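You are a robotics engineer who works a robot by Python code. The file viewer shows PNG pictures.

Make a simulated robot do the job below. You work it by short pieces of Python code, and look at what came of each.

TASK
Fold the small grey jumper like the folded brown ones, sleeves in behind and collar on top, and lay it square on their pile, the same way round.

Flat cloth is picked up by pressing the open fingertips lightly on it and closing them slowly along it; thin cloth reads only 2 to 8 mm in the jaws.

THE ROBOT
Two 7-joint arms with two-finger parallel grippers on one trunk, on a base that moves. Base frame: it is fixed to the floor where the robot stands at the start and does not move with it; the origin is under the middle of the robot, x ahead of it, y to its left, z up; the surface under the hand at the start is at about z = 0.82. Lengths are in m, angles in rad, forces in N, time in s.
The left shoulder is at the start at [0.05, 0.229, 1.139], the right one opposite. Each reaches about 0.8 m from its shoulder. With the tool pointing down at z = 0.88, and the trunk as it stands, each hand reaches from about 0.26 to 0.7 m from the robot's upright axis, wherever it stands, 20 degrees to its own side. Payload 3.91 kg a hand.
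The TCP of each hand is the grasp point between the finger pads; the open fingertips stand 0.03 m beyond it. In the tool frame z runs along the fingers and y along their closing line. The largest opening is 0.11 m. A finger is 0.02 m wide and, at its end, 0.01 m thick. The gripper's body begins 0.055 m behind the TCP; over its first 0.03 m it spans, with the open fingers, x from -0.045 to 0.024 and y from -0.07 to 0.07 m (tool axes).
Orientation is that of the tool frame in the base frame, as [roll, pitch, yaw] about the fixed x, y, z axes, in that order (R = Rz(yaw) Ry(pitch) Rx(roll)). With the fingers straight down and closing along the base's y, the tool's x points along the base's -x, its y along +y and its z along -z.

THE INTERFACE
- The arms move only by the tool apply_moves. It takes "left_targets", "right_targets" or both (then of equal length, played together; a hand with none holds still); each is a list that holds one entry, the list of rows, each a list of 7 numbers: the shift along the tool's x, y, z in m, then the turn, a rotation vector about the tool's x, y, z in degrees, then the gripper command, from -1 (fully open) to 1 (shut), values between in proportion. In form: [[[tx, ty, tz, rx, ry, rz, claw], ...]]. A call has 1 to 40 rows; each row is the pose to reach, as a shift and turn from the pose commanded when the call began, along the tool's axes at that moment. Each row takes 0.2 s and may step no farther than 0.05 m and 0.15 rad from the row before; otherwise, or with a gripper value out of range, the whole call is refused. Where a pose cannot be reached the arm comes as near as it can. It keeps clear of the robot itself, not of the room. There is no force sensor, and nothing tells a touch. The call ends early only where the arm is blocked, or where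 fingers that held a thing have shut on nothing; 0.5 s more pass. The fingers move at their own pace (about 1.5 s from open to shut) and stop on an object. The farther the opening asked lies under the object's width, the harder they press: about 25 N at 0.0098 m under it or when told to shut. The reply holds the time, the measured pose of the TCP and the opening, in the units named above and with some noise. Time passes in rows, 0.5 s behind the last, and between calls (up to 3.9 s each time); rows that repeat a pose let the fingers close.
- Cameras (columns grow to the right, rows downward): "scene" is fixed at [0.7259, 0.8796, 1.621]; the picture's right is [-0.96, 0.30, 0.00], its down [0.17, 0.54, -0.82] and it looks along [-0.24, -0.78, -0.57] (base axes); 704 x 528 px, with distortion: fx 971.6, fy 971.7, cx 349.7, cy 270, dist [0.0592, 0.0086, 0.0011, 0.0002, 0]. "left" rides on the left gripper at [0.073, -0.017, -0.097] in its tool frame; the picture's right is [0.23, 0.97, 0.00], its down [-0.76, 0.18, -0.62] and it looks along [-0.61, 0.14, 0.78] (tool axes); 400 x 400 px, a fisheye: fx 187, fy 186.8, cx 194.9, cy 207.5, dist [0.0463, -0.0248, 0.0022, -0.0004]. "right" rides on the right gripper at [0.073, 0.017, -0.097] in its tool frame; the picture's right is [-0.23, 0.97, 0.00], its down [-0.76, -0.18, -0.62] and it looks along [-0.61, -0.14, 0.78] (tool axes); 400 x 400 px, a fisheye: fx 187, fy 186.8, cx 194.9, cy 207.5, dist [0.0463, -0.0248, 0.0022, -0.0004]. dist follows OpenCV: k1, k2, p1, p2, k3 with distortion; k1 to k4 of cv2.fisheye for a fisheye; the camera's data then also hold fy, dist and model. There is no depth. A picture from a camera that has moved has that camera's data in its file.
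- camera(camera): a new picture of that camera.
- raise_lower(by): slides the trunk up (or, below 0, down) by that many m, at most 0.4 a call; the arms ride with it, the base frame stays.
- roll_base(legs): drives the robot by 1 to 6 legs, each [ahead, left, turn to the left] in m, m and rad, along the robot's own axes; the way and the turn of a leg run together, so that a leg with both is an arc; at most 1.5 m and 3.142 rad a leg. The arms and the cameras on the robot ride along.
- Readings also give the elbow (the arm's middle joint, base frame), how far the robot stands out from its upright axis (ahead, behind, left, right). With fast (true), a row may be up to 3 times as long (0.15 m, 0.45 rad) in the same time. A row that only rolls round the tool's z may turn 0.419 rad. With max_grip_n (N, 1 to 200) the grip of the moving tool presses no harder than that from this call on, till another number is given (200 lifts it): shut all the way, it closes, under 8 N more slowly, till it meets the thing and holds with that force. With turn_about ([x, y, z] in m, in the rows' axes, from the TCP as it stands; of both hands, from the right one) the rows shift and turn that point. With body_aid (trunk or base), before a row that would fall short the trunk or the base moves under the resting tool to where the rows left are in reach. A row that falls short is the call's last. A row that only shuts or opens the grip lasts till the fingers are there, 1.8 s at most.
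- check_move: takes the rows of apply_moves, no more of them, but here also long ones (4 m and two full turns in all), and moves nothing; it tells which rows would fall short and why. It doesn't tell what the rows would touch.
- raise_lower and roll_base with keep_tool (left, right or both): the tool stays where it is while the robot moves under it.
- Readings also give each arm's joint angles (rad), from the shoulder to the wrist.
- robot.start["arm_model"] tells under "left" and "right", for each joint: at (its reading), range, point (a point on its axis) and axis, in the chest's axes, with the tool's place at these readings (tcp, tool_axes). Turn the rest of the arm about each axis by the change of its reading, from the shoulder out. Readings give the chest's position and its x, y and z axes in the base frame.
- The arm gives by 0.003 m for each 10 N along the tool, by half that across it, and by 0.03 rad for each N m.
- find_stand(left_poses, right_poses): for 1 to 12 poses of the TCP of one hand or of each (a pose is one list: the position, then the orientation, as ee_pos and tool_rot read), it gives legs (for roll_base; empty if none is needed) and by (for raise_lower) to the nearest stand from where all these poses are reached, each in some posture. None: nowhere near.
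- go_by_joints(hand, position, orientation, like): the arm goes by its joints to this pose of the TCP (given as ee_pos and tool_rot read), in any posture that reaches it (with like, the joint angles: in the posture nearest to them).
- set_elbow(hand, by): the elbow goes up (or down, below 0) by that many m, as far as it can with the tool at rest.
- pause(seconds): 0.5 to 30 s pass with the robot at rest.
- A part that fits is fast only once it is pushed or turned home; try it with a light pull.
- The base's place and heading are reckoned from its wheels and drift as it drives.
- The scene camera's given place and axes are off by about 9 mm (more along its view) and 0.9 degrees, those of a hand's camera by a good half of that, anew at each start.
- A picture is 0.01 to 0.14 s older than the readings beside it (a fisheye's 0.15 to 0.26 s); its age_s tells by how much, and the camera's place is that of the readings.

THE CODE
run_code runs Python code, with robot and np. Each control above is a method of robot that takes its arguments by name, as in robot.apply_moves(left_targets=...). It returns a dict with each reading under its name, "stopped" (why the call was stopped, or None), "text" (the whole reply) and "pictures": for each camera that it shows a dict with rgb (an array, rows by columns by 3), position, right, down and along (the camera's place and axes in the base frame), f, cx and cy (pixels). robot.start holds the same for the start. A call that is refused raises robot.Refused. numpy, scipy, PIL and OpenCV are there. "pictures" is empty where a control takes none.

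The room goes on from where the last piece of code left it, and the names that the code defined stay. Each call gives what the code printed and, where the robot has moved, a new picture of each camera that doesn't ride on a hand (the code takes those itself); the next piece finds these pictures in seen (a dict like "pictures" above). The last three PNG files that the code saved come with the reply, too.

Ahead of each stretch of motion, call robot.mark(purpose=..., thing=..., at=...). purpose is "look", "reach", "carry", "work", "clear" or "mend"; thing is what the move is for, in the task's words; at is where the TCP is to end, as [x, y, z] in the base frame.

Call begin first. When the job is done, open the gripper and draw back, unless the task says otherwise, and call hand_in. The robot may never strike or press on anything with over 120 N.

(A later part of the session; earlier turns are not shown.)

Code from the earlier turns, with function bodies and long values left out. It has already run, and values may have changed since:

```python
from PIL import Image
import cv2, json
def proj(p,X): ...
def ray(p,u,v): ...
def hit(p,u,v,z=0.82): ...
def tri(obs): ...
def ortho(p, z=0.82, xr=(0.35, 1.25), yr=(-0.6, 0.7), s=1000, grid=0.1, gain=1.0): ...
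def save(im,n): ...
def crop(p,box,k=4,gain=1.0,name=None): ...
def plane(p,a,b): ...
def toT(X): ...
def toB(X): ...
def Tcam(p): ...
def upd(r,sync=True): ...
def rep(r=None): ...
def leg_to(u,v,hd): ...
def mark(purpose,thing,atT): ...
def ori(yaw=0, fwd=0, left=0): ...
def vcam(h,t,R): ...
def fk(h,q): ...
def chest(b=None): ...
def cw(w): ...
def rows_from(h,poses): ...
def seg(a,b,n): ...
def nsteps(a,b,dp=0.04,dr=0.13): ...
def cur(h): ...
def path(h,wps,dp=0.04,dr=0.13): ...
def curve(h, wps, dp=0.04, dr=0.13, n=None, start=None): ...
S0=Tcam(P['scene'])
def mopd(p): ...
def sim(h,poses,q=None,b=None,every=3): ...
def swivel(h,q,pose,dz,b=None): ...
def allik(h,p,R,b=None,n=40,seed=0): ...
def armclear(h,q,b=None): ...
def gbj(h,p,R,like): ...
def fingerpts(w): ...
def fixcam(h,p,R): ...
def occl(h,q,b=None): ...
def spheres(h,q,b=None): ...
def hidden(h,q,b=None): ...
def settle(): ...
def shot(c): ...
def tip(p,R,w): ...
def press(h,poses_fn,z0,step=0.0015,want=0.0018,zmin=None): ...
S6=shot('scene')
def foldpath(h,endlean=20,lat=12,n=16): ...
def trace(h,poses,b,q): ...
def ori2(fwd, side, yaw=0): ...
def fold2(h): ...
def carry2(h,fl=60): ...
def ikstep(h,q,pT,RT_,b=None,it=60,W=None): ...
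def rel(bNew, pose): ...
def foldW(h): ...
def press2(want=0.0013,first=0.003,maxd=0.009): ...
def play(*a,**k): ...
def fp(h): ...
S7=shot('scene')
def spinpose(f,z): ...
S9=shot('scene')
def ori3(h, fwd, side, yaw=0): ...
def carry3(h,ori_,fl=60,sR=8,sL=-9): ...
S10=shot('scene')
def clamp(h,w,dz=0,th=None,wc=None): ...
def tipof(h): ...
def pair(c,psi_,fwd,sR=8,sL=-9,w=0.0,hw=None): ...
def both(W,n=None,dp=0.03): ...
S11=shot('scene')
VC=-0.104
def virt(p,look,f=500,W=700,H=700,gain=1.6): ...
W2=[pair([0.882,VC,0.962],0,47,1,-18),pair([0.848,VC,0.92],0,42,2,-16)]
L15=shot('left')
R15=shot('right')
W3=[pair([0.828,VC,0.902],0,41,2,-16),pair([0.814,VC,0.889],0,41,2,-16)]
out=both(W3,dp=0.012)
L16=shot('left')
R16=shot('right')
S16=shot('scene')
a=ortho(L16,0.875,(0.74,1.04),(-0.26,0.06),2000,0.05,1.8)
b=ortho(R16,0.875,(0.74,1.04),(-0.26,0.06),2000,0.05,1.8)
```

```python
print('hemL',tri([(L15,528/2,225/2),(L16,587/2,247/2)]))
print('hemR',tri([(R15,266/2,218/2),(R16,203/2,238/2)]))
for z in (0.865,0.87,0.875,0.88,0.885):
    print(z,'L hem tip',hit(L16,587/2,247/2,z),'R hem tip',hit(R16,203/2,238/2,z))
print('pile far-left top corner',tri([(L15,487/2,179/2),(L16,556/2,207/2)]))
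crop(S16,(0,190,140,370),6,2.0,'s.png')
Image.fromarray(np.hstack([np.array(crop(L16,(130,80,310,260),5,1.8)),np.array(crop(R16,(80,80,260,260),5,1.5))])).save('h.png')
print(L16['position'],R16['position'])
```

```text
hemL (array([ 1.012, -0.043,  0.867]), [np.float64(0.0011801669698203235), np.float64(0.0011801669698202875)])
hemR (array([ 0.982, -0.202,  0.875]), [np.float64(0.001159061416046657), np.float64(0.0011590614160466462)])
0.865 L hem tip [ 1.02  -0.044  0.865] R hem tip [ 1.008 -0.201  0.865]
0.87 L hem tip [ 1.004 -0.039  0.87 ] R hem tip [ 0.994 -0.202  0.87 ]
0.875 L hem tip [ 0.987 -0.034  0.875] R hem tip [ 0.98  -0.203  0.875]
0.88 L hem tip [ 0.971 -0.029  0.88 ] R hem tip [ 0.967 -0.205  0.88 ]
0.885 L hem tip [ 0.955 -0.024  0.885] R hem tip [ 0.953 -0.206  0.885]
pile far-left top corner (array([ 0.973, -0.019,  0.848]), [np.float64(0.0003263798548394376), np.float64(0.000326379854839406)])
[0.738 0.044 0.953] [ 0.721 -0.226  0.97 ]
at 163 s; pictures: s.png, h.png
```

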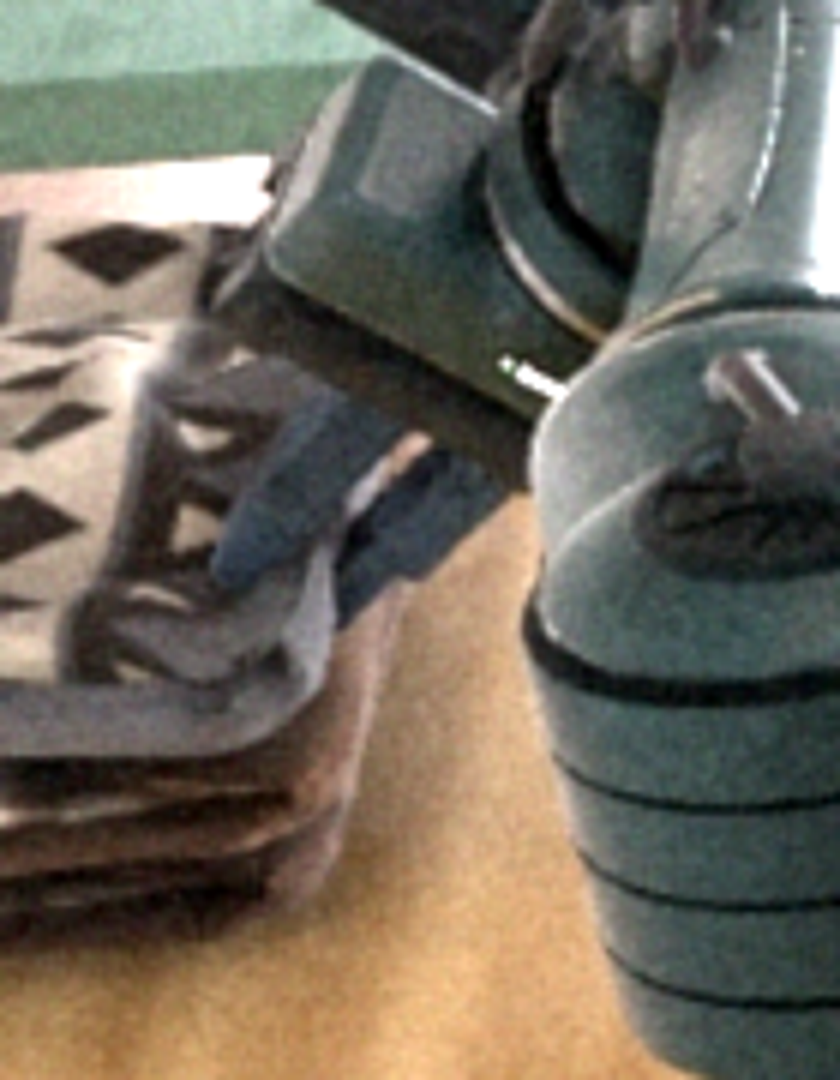

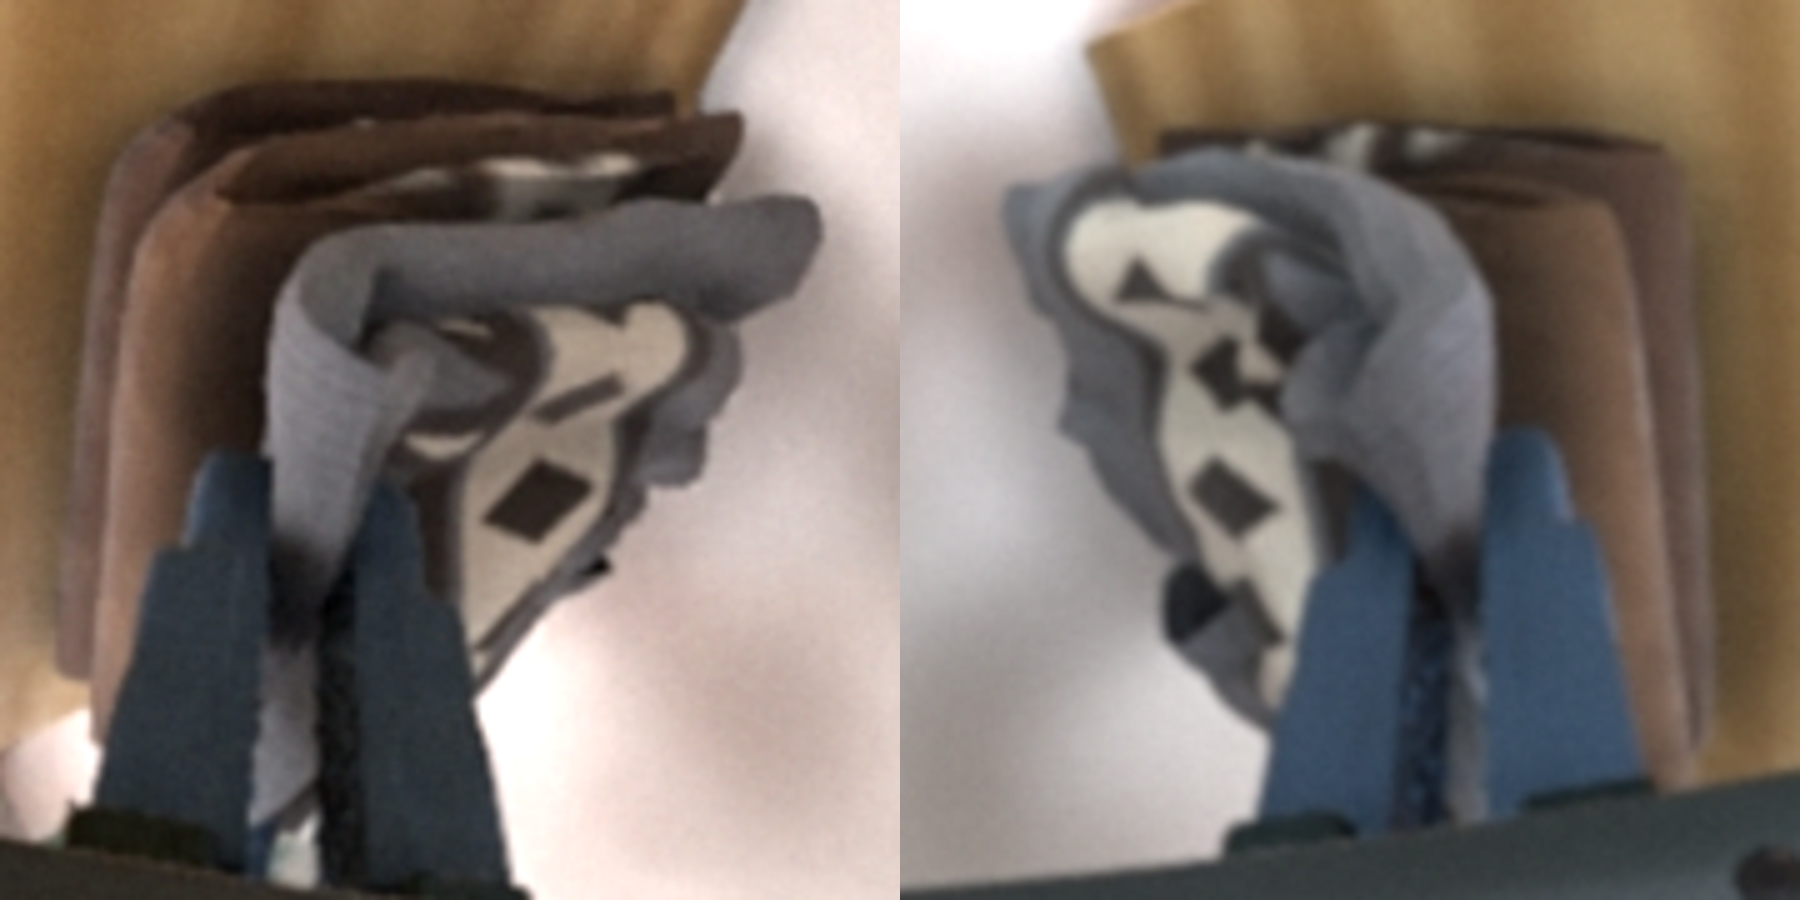

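```python
print('collar R',tri([(L16,251.4,193.4),(R16,112.4,166.4)]))
print('collar L',tri([(L16,269,175),(R16,134,197)]))
print('diamond',tri([(L16,130+540/5,80+500/5),(R16,80+(1232-900)/5,80+500/5)]))
a=ortho(S16,0.885,(0.74,0.94),(-0.26,0.06),2500,0.05,2.0); save(a,'o.png')
ims=[]
for S in (S9,S10,S11):
    ims.append(ortho(S,0.835,(0.45,0.9),(-0.1,0.4),1200,0.05,1.5))
save(np.hstack(ims),'p.png')
```

```text
collar R (array([ 0.95 , -0.145,  0.896]), [np.float64(0.00349617721166801), np.float64(0.0034961772116677454)])
collar L (array([ 0.941, -0.094,  0.897]), [np.float64(0.0021470788141375475), np.float64(0.0021470788141375713)])
diamond (array([ 0.917, -0.117,  0.877]), [np.float64(0.0010664374028834735), np.float64(0.0010664374028833356)])
at 163 s; pictures: o.png, p.png
```

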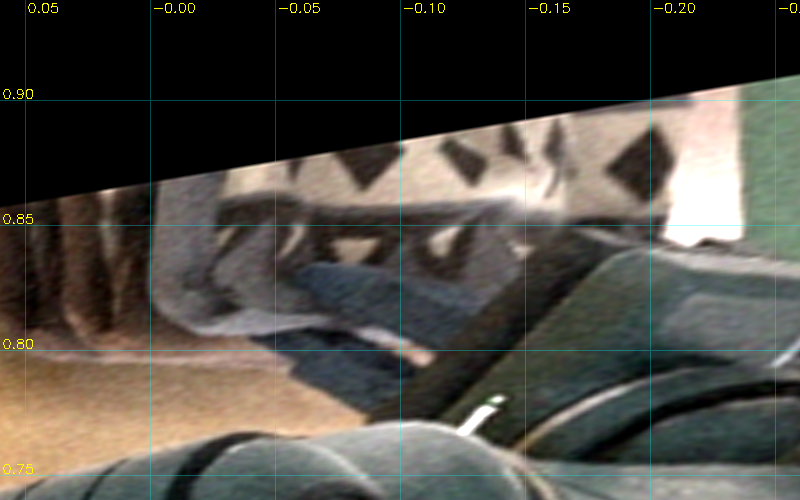

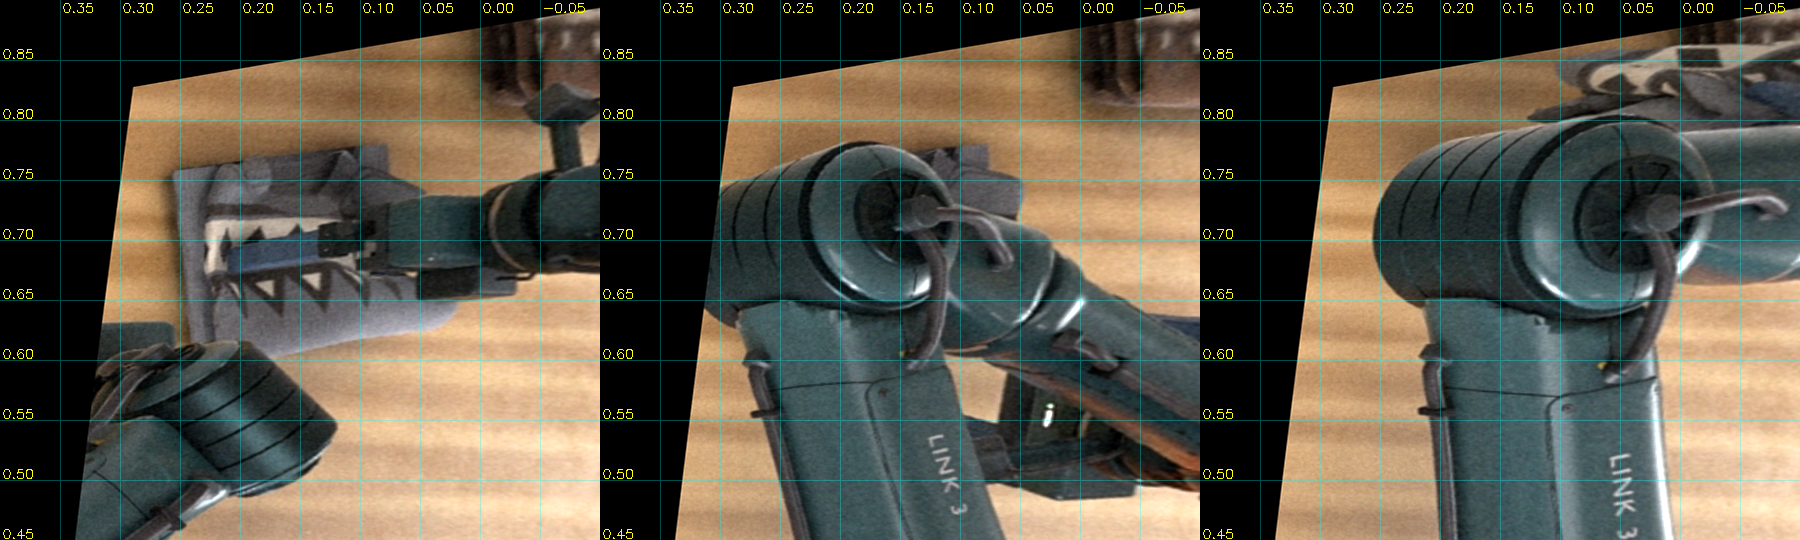

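```python
save(ortho(S0,0.824,(0.38,0.95),(-0.25,0.6),1600,0.05,1.3),'o.png')
save(np.hstack([ortho(S7,0.835,(0.38,0.9),(-0.1,0.4),1400,0.05,1.5),ortho(S6,0.835,(0.38,0.9),(-0.1,0.4),1400,0.05,1.5)]),'p.png')
```

```text
at 163 s; pictures: o.png, p.png
```

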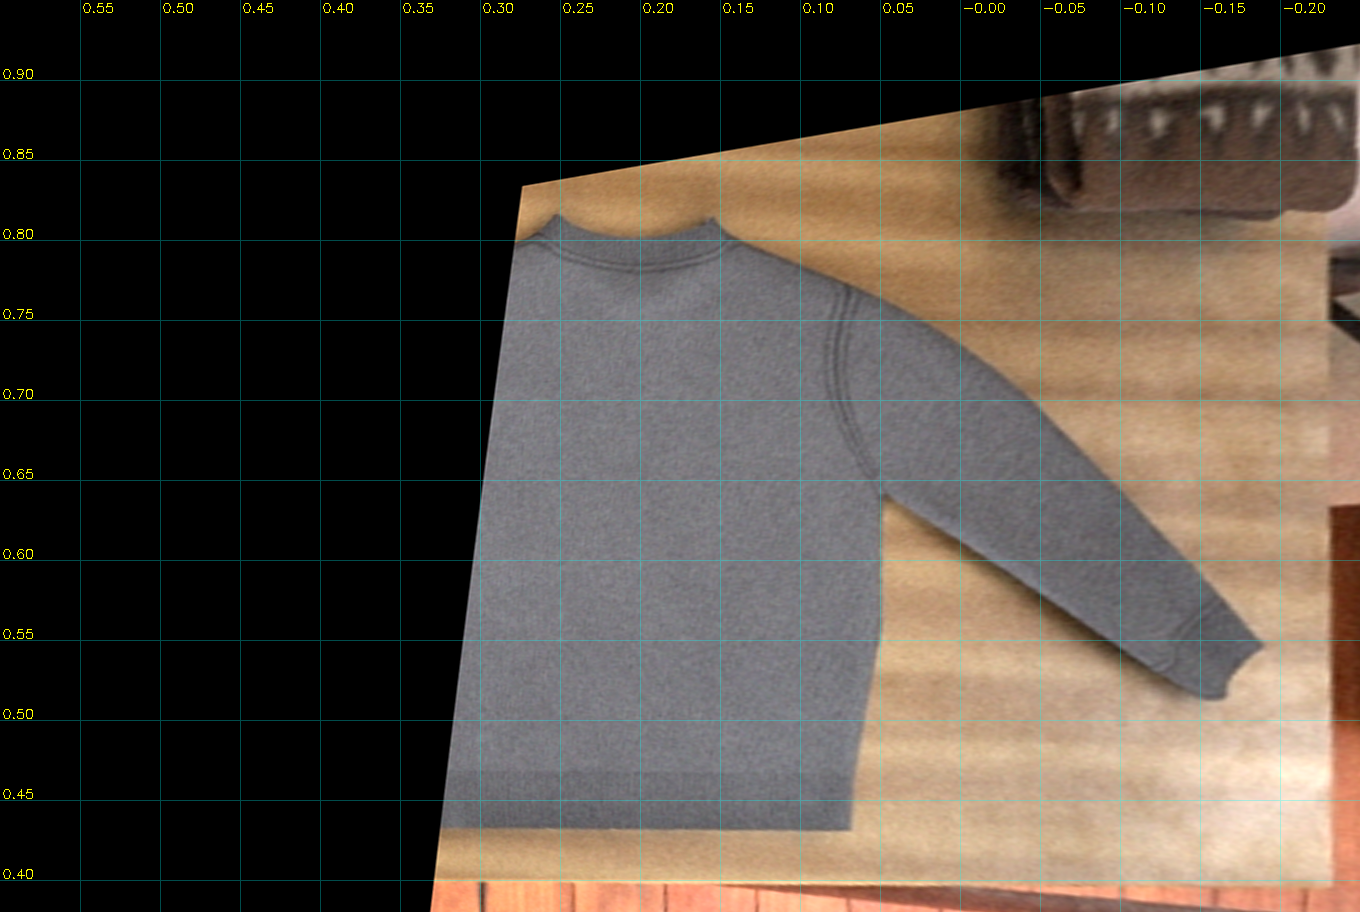

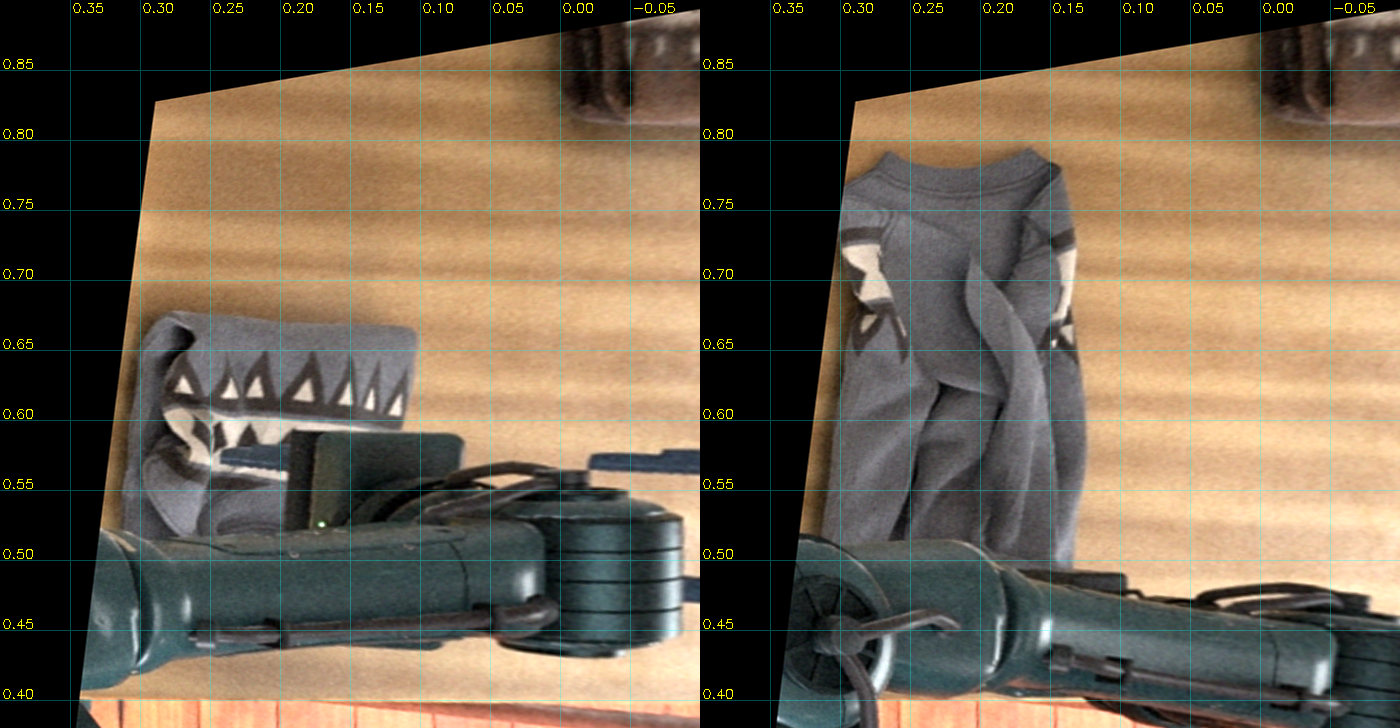

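```python
V2=VC+0.006
A=pair([0.806,V2,0.886],0,41,2,-16)
def wid(P,w): return {h:(P[h][0],P[h][1],w) for h in P}
def back(P,d,w,up=0): return {h:(P[h][0]-P[h][1][:,2]*d+[0,0,up],P[h][1],w) for h in P}
B=wid(A,0.036); C=back(A,0.038,0.036)
D=pair([0.785,V2+0.015,0.985],0,32,2,-16,w=0.036,hw=0.055)
for h in('left','right'):
    q=None
    for nm,P0,P1 in(('A',None,A),('C',A,C),('D',C,D)):
        ps=seg(cur(h) if P0 is None else P0[h],P1[h],4)
        q=sim(h,ps,q=q,every=0); print(h,nm,armclear(h,q),np.round(q,2))
```

```text
left A (np.float64(0.407), np.float64(0.176), np.float64(0.995), array([ 0.784, -0.043,  0.907])) [ 1.43  0.02 -1.68  1.24  0.72 -1.18  0.12]
left C (np.float64(0.402), np.float64(0.16), np.float64(1.022), array([ 0.76 , -0.032,  0.934])) [ 1.48  0.07 -1.66  1.39  0.74 -1.28  0.17]
left D (np.float64(0.428), np.float64(0.113), np.float64(1.074), array([ 0.767, -0.02 ,  1.008])) [ 1.58  0.12 -1.51  1.38  1.01 -1.36 -0.  ]
right A (np.float64(0.037), np.float64(0.223), np.float64(0.998), array([ 0.789, -0.146,  0.91 ])) [ 1.28  0.64 -1.39  1.42 -2.1   0.87  2.08]
right C (np.float64(0.022), np.float64(0.198), np.float64(1.011), array([ 0.764, -0.147,  0.938])) [ 1.31  0.73 -1.38  1.56 -2.09  0.94  2.12]
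right D (np.float64(0.04), np.float64(0.104), np.float64(1.053), array([ 0.772, -0.139,  1.011])) [ 1.49  0.63 -1.34  1.43 -1.87  1.22  2.02]
at 163 s; pictures: none, as the robot has not moved
```

```python
mark('carry','small grey jumper',[0.787,V2,0.908])
r=play(**both([A],n=2),show=False)
C=pair([0.781,V2+0.008,0.914],0,39,2,-16,w=0.036,hw=0.049)
D=pair([0.785,V2+0.015,0.975],0,35,2,-16,w=0.036,hw=0.055)
mark('clear','small grey jumper',[0.768,V2+0.015,1.0])
o={h:[B[h]]+curve(h,[C[h],D[h]],n=6,start=B[h]) for h in('left','right')}
for h in o:
    q=None;cl=[]
    for p in o[h]:
        q=sim(h,[p],q=q,every=0); cl.append(armclear(h,q)[0])
    print(h,cl,[np.round(p[0]+0.03*p[1][:,2],3) for p in o[h]])
r=play(**o)
settle()
L17=shot('left'); R17=shot('right'); S17=shot('scene')
save(np.hstack([virt(L17,(0.89,-0.1,0.88),800,900,700,2.0),virt(R17,(0.89,-0.11,0.88),800,900,700,1.7)]),'v.png')
a=ortho(L17,0.875,(0.74,1.04),(-0.26,0.06),2000,0.05,1.8); b=ortho(R17,0.875,(0.74,1.04),(-0.26,0.06),2000,0.05,1.8); c=ortho(S17,0.875,(0.74,1.04),(-0.26,0.06),2000,0.05,1.8)
save(np.hstack([a,b,c]),'o.png')
Image.fromarray(np.hstack([np.array(crop(L17,(0,0,400,400),2,1.3)),np.array(crop(R17,(0,0,400,400),2,1.3))])).save('h.png')
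```

```text
left [np.float64(0.407), np.float64(0.404), np.float64(0.403), np.float64(0.407), np.float64(0.413), np.float64(0.418), np.float64(0.423)] [array([ 0.803, -0.051,  0.885]), array([ 0.789, -0.047,  0.895]), array([ 0.779, -0.042,  0.908]), array([ 0.778, -0.038,  0.924]), array([ 0.778, -0.034,  0.941]), array([ 0.779, -0.031,  0.957]), array([ 0.782, -0.028,  0.974])]
right [np.float64(0.036), np.float64(0.029), np.float64(0.025), np.float64(0.025), np.float64(0.026), np.float64(0.029), np.float64(0.033)] [array([ 0.809, -0.145,  0.887]), array([ 0.796, -0.142,  0.897]), array([ 0.785, -0.139,  0.91 ]), array([ 0.784, -0.139,  0.926]), array([ 0.784, -0.138,  0.943]), array([ 0.785, -0.138,  0.96 ]), array([ 0.788, -0.138,  0.976])]
t 170.5 stopped None
left pos [ 0.765 -0.02   0.998] err mm [-0.6 -0.3  0.6] rot err [ 0.  -0.   0.2] z-axis [ 0.55 -0.27 -0.79] w 0.0362 elbow [0.661 0.333 1.14 ] q [1.571, 0.12, -1.546, 1.41, 0.942, -1.356, 0.047]
right pos [ 0.77  -0.139  1.   ] err mm [-0.3  0.3 -0.1] rot err [-0.  0.  0.] z-axis [ 0.57  0.03 -0.82] w 0.0355 elbow [ 0.387 -0.259  1.116] q [1.459, 0.66, -1.353, 1.487, -1.918, 1.15, 2.054]
base [0.237 0.228] -20.0 chest z 1.1398 out [0.66, 0.3, 0.3, 0.47]
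at 171 s; pictures: scene, v.png, o.png, h.png
```

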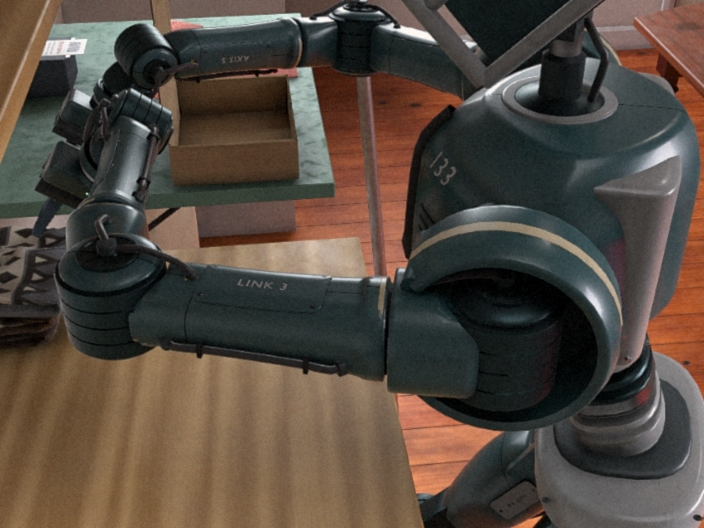

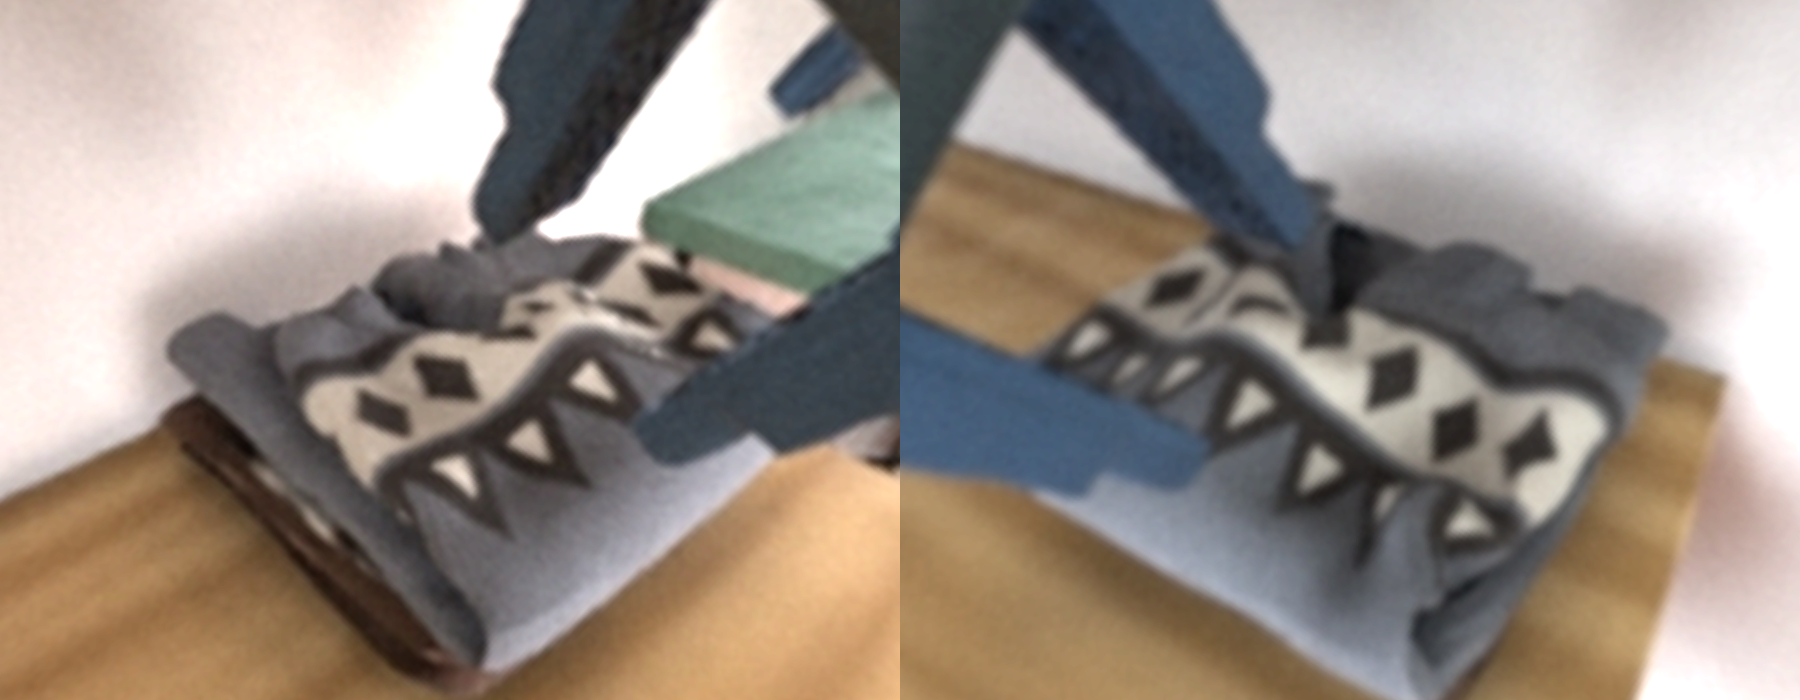

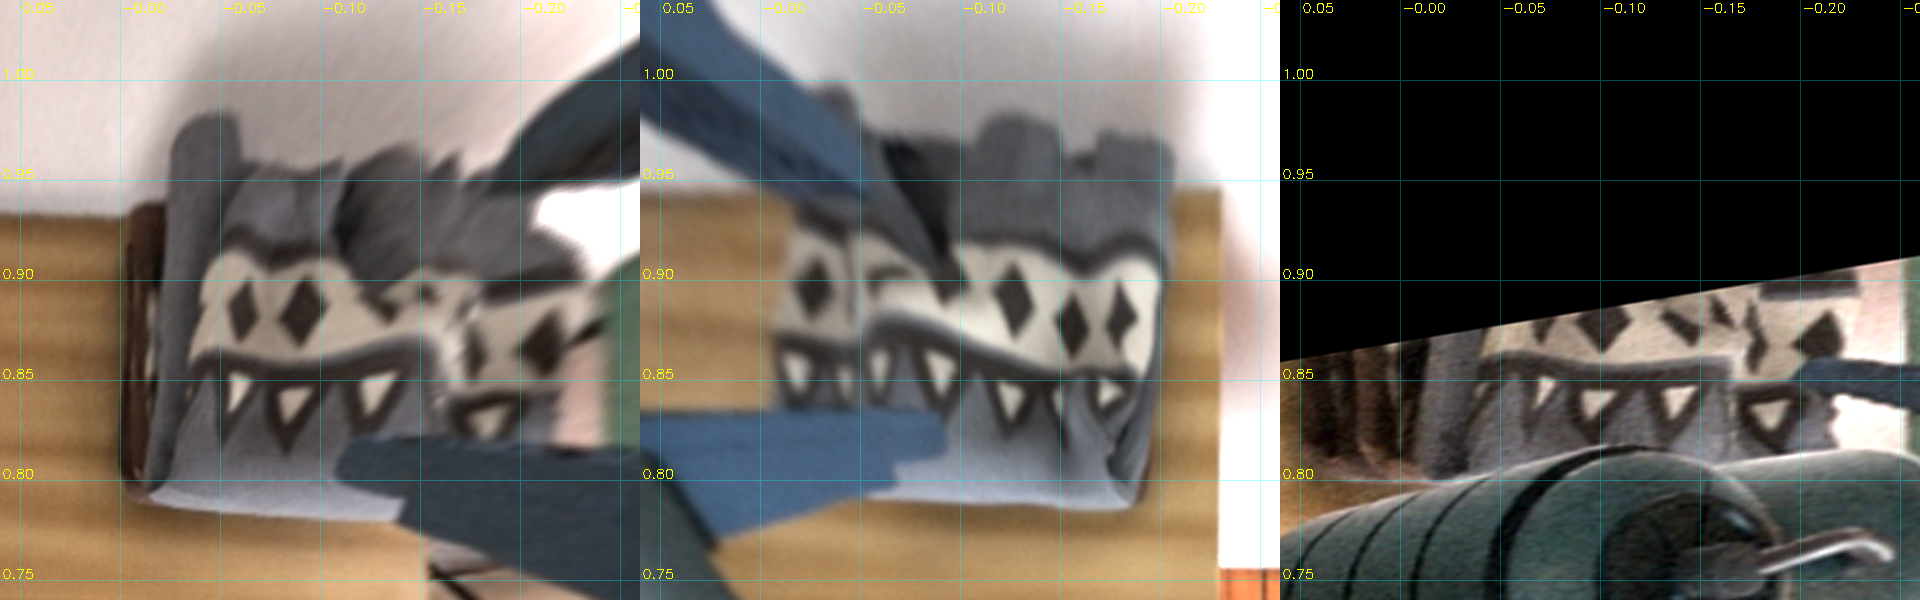

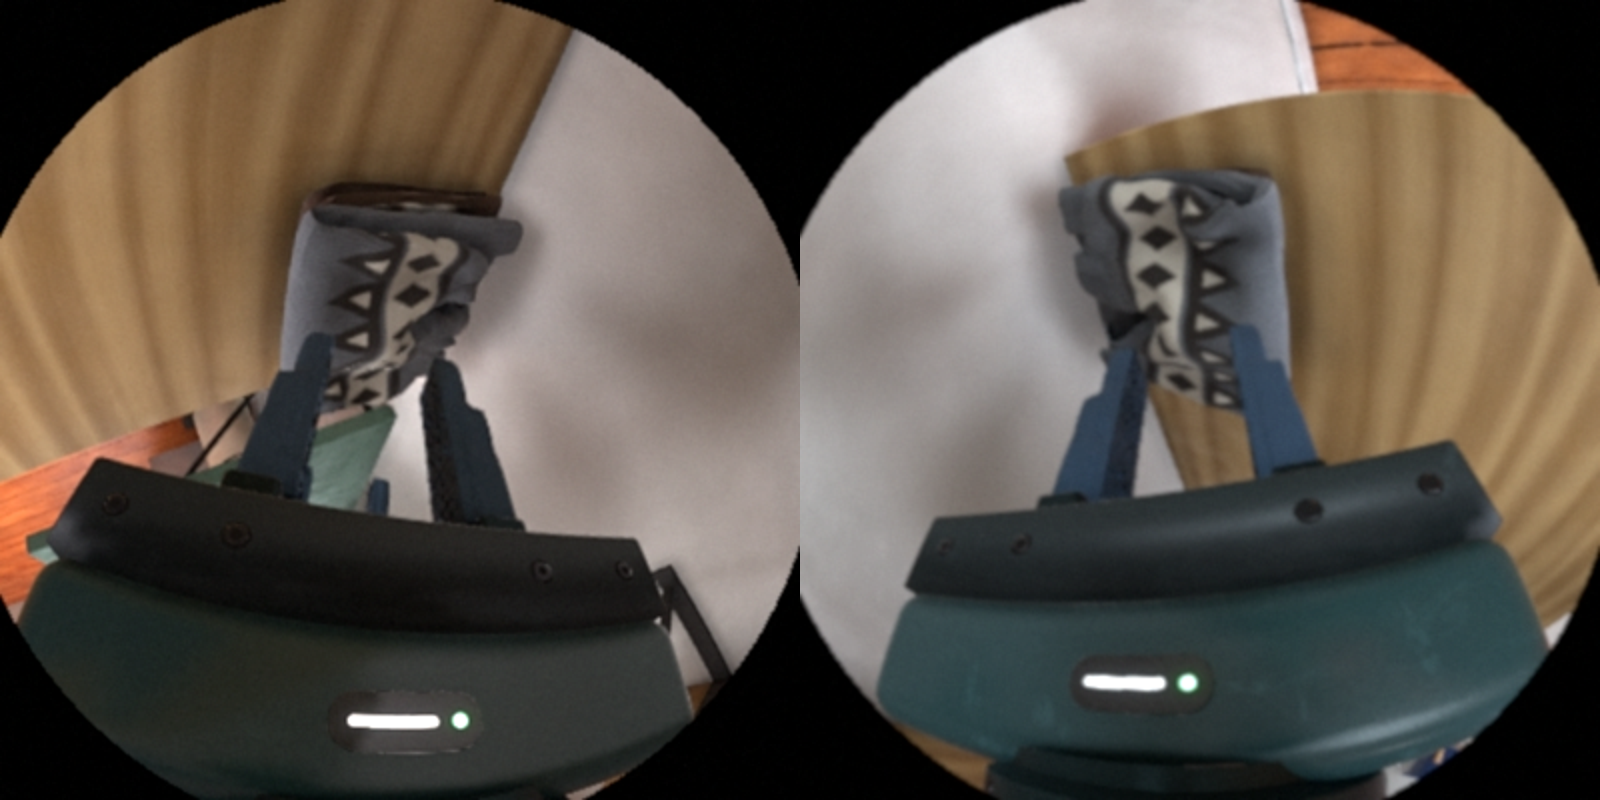

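```python
print(L17['position'],R17['position'])
def grid_crop(p,box,k,gain):
    im=np.array(crop(p,box,k,gain)).copy()
    for x in range((box[0]//10+1)*10,box[2],10):
        X=int((x-box[0]+0.5)*k); cv2.line(im,(X,0),(X,8),(255,255,0),1); cv2.putText(im,str(x),(X-12,20),0,0.4,(255,255,0),1)
    for y in range((box[1]//10+1)*10,box[3],10):
        Y=int((y-box[1]+0.5)*k); cv2.line(im,(0,Y),(8,Y),(255,255,0),1); cv2.putText(im,str(y),(10,Y+4),0,0.4,(255,255,0),1)
    return im
save(np.hstack([grid_crop(L17,(135,80,275,220),7,2.0),grid_crop(R17,(115,75,255,215),7,1.6)]),'h.png')
ims=[]
for z in (0.885,0.9,0.915):
    ims.append(np.vstack([ortho(P,z,(0.77,1.0),(-0.22,0.01),2400,0.05,1.8) for P in (L17,R17)]))
save(np.hstack(ims),'o.png')
crop(S17,(0,200,110,360),6,2.0,'s.png')
```

```text
[0.715 0.073 1.046] [ 0.701 -0.212  1.066]
at 171 s; pictures: h.png, o.png, s.png
```

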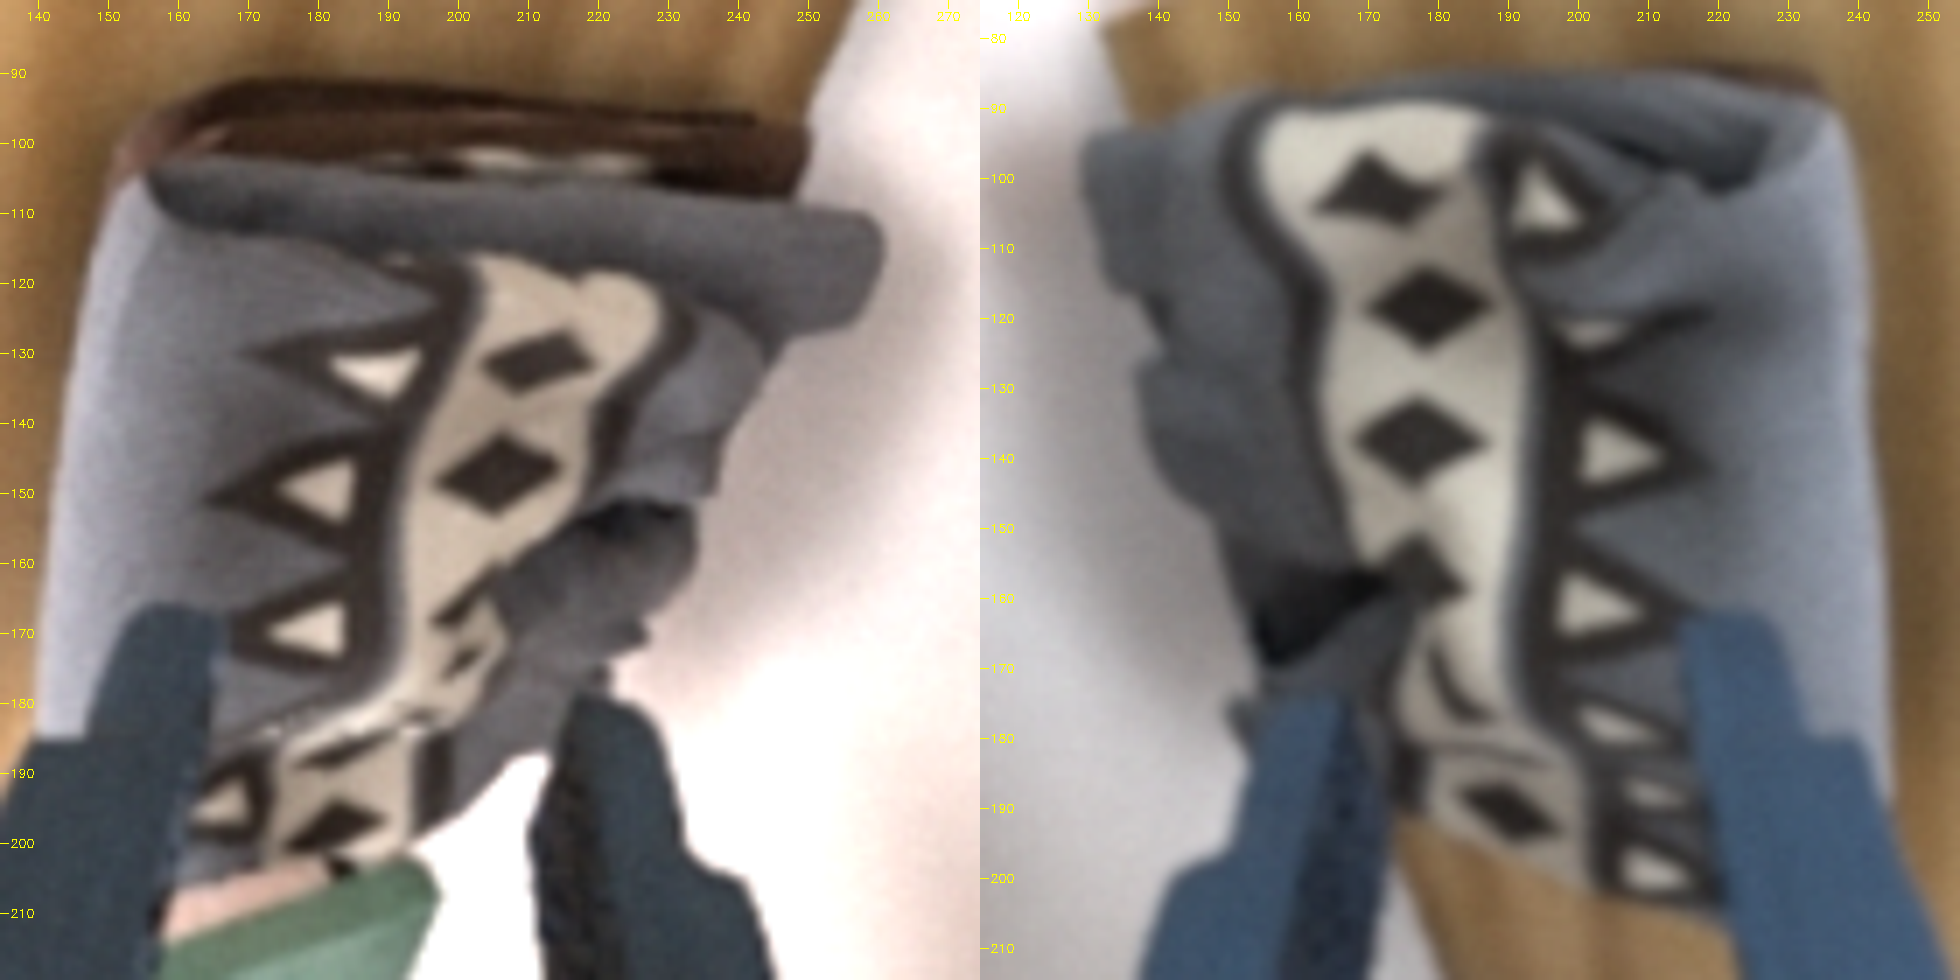

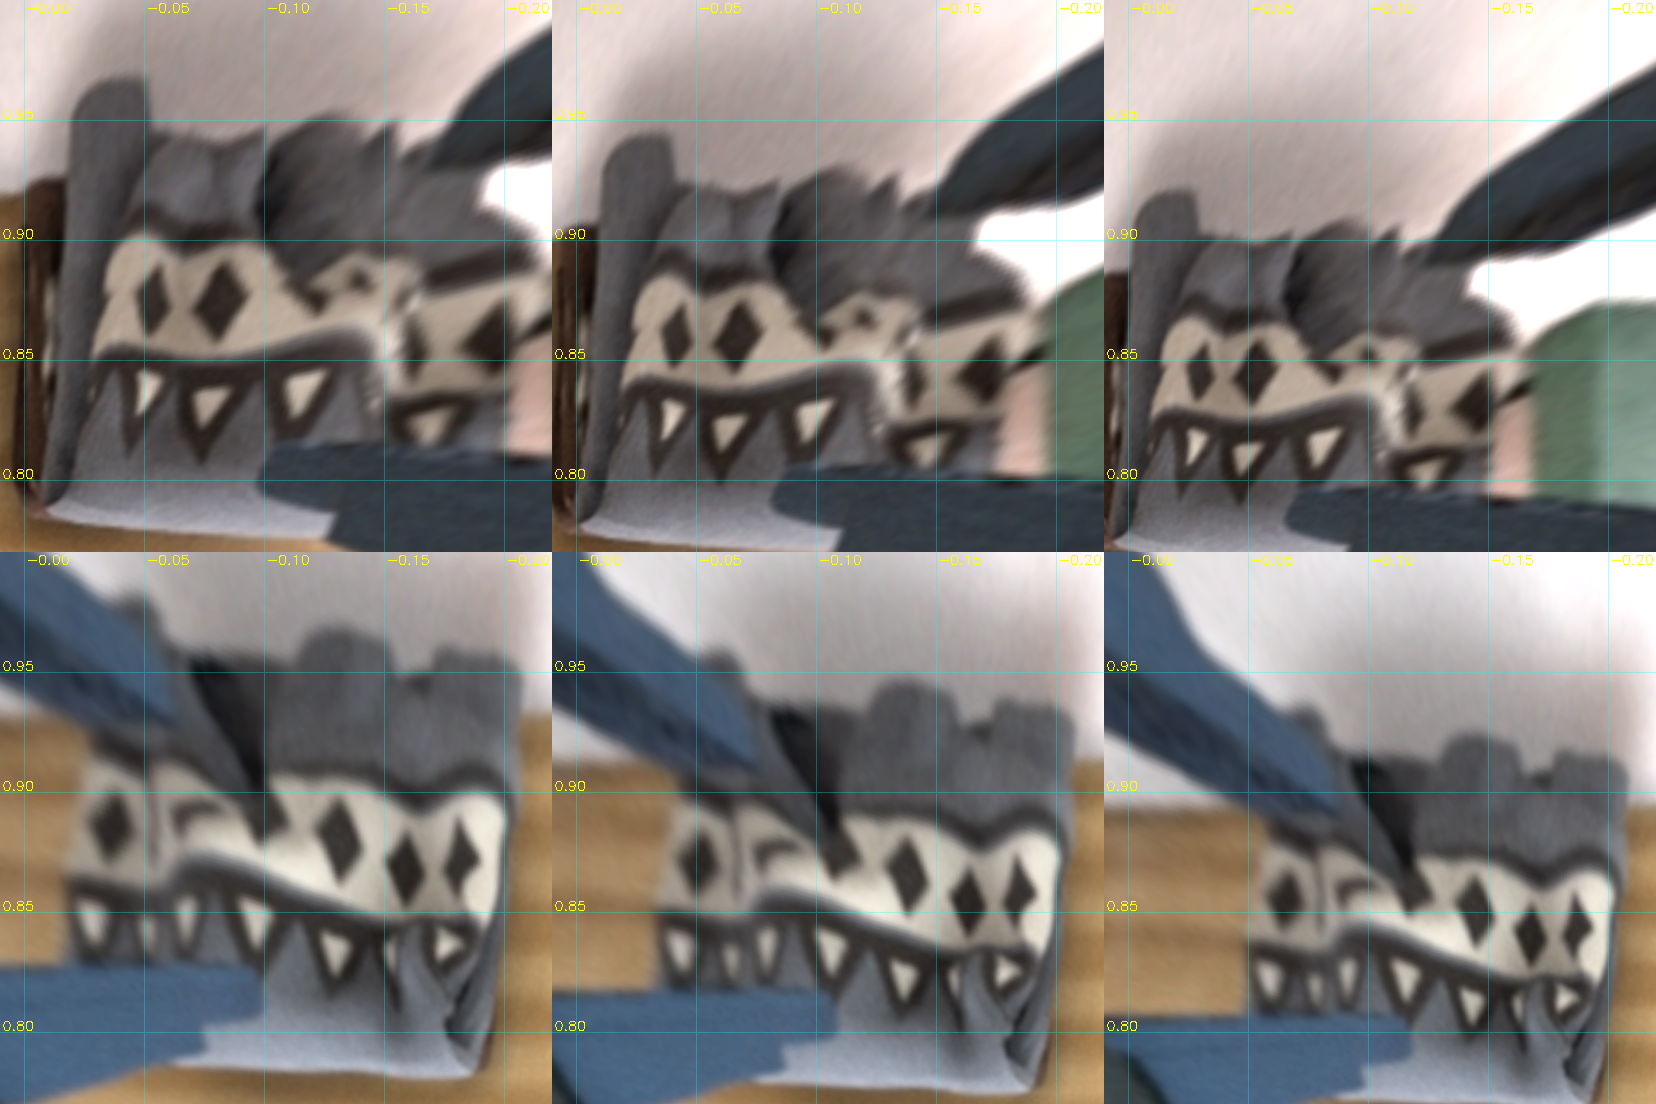

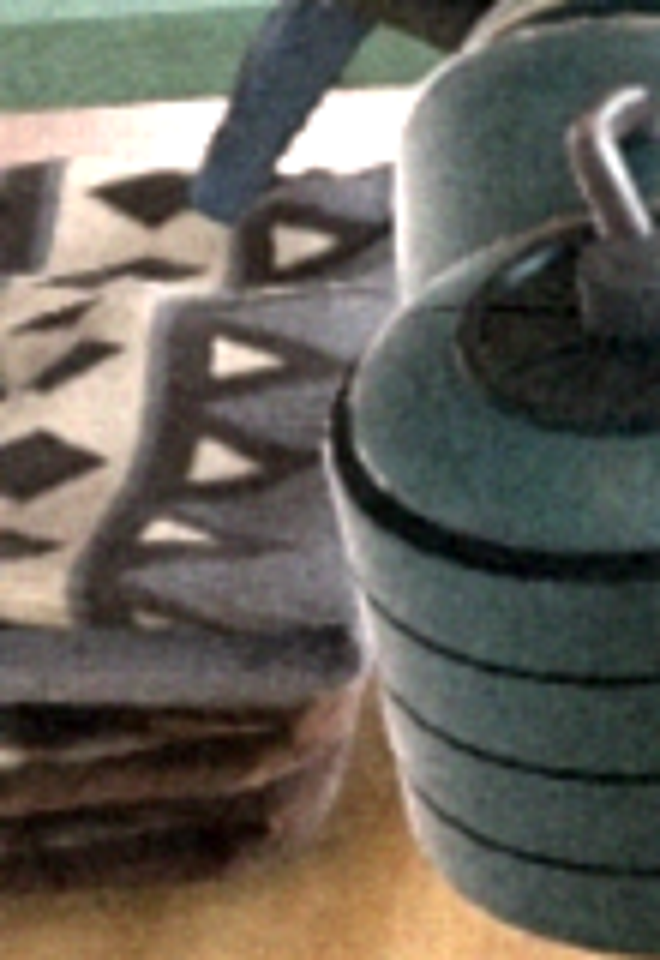

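```python
DL=[(211,131),(205.5,147.5),(202,165),(200,174),(193,181.5),(183.5,187),(182.5,197.5)]
DR=[(190.5,190.5),(186,182),(181,174),(178,157),(177,137.5),(178,118.5),(171,101.5)]
for i,(l,r_) in enumerate(zip(DL,DR)):
    X,e=tri([(L17,*l),(R17,*r_)]); print('D',i+1,X,round(e[0],4))
for nm,l,r_ in [('T1',(189,133),(210.5,199)),('T2',(181.5,149.5),(210.5,188)),('T3',(180,169.5),(205,178)),('T7',(167,194),(194.5,104)),('collarL',(236,149),(150.5,175)),('collarV',(205,161),(174,158))]:
    X,e=tri([(L17,*l),(R17,*r_)]); print(nm,X,round(e[0],4))
print('hemL',tri([(L16,587/2,247/2),(L17,260.5,114)]),'hemR',tri([(R16,203/2,238/2),(R17,129,95)]))
print('foldL',[hit(L17,151,106,z) for z in (0.865,0.875)],'foldR',[hit(R17,237,91,z) for z in (0.865,0.875)])
print('fold mid',[hit(L17,141,160,z) for z in (0.865,0.875)],[hit(R17,243.5,150,z) for z in (0.865,0.875)])
print('pile corner',tri([(L15,487/2,179/2),(L16,556/2,207/2)]),tri([(L15,487/2,179/2),(L17,250,98)]))
```

```text
D 1 [ 0.87  -0.048  0.894] 0.0038
D 2 [ 0.865 -0.07   0.901] 0.005
D 3 [ 0.859 -0.092  0.911] 0.0049
D 4 [ 0.863 -0.114  0.906] 0.0027
D 5 [ 0.862 -0.139  0.899] 0.003
D 6 [ 0.857 -0.161  0.889] 0.0052
D 7 [ 0.857 -0.185  0.894] 0.0048
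T1 [ 0.832 -0.044  0.898] 0.0031
T2 [ 0.827 -0.066  0.899] 0.0034
T3 [ 0.824 -0.09   0.91 ] 0.0034
T7 [ 0.831 -0.176  0.883] 0.0056
collarL [ 0.925 -0.081  0.908] 0.0088
collarV [ 0.881 -0.105  0.894] 0.0055
hemL (array([ 0.967, -0.028,  0.882]), [np.float64(0.0008750586540645078), np.float64(0.0008750586540646199)]) hemR (array([ 0.949, -0.207,  0.886]), [np.float64(0.0003830511026544528), np.float64(0.000383051102654461)])
foldL [array([ 0.793, -0.021,  0.865]), array([ 0.789, -0.016,  0.875])] foldR [array([ 0.791, -0.183,  0.865]), array([ 0.786, -0.185,  0.875])]
fold mid [array([ 0.785, -0.099,  0.865]), array([ 0.781, -0.09 ,  0.875])] [array([ 0.792, -0.109,  0.865]), array([ 0.788, -0.114,  0.875])]
pile corner (array([ 0.973, -0.019,  0.848]), [np.float64(0.0003263798548394376), np.float64(0.000326379854839406)]) (array([ 0.949, -0.011,  0.864]), [np.float64(0.00025424768209877826), np.float64(0.0002542476820987848)])
at 171 s; pictures: none, as the robot has not moved
```

```python
def avgshot(c,n=8):
    ps=[shot(c) for _ in range(n)]
    p=dict(ps[0]); p['rgb']=np.clip(np.mean([q['rgb'].astype(float) for q in ps],0),0,255).astype(np.uint8); p['f32']=np.mean([q['rgb'].astype(np.float32) for q in ps],0); return p
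L18=avgshot('left'); R18=avgshot('right')
def virtf(p,look,f=500,W=700,H=700,gain=1.6,gamma=0.8,sh=1.5):
    z=np.array(look,float)-p['position']; z/=np.linalg.norm(z)
    x=np.cross(z,[0,0,1.]); x/=np.linalg.norm(x); y=np.cross(z,x)
    uu,vv=np.meshgrid(np.arange(W)-W/2,np.arange(H)-H/2)
    X=p['position']+z+uu[...,None]/f*x+vv[...,None]/f*y
    uv=proj(p,X).astype(np.float32)
    src=p.get('f32',p['rgb'].astype(np.float32)).astype(np.float32); src=src+sh*(src-cv2.GaussianBlur(src,(0,0),1.3))
    im=cv2.remap(src,uv[...,0],uv[...,1],cv2.INTER_LANCZOS4)
    return (np.clip(im*gain/255,0,1)**gamma*255).astype(np.uint8)
save(np.hstack([virtf(L18,(0.915,-0.105,0.895),1500,950,700,2.4,1.0),virtf(R18,(0.915,-0.115,0.895),1500,950,700,2.2,1.0)]),'v.png')
save(np.hstack([virtf(L16,(0.915,-0.105,0.895),1300,950,600,2.2,1.0,0.7),virtf(R16,(0.915,-0.115,0.895),1300,950,600,2.0,1.0,0.7)]),'w.png')
crop(S9,(100,330,300,500),6,1.8,'s.png')
```

```text
at 171 s; pictures: v.png, w.png, s.png
```

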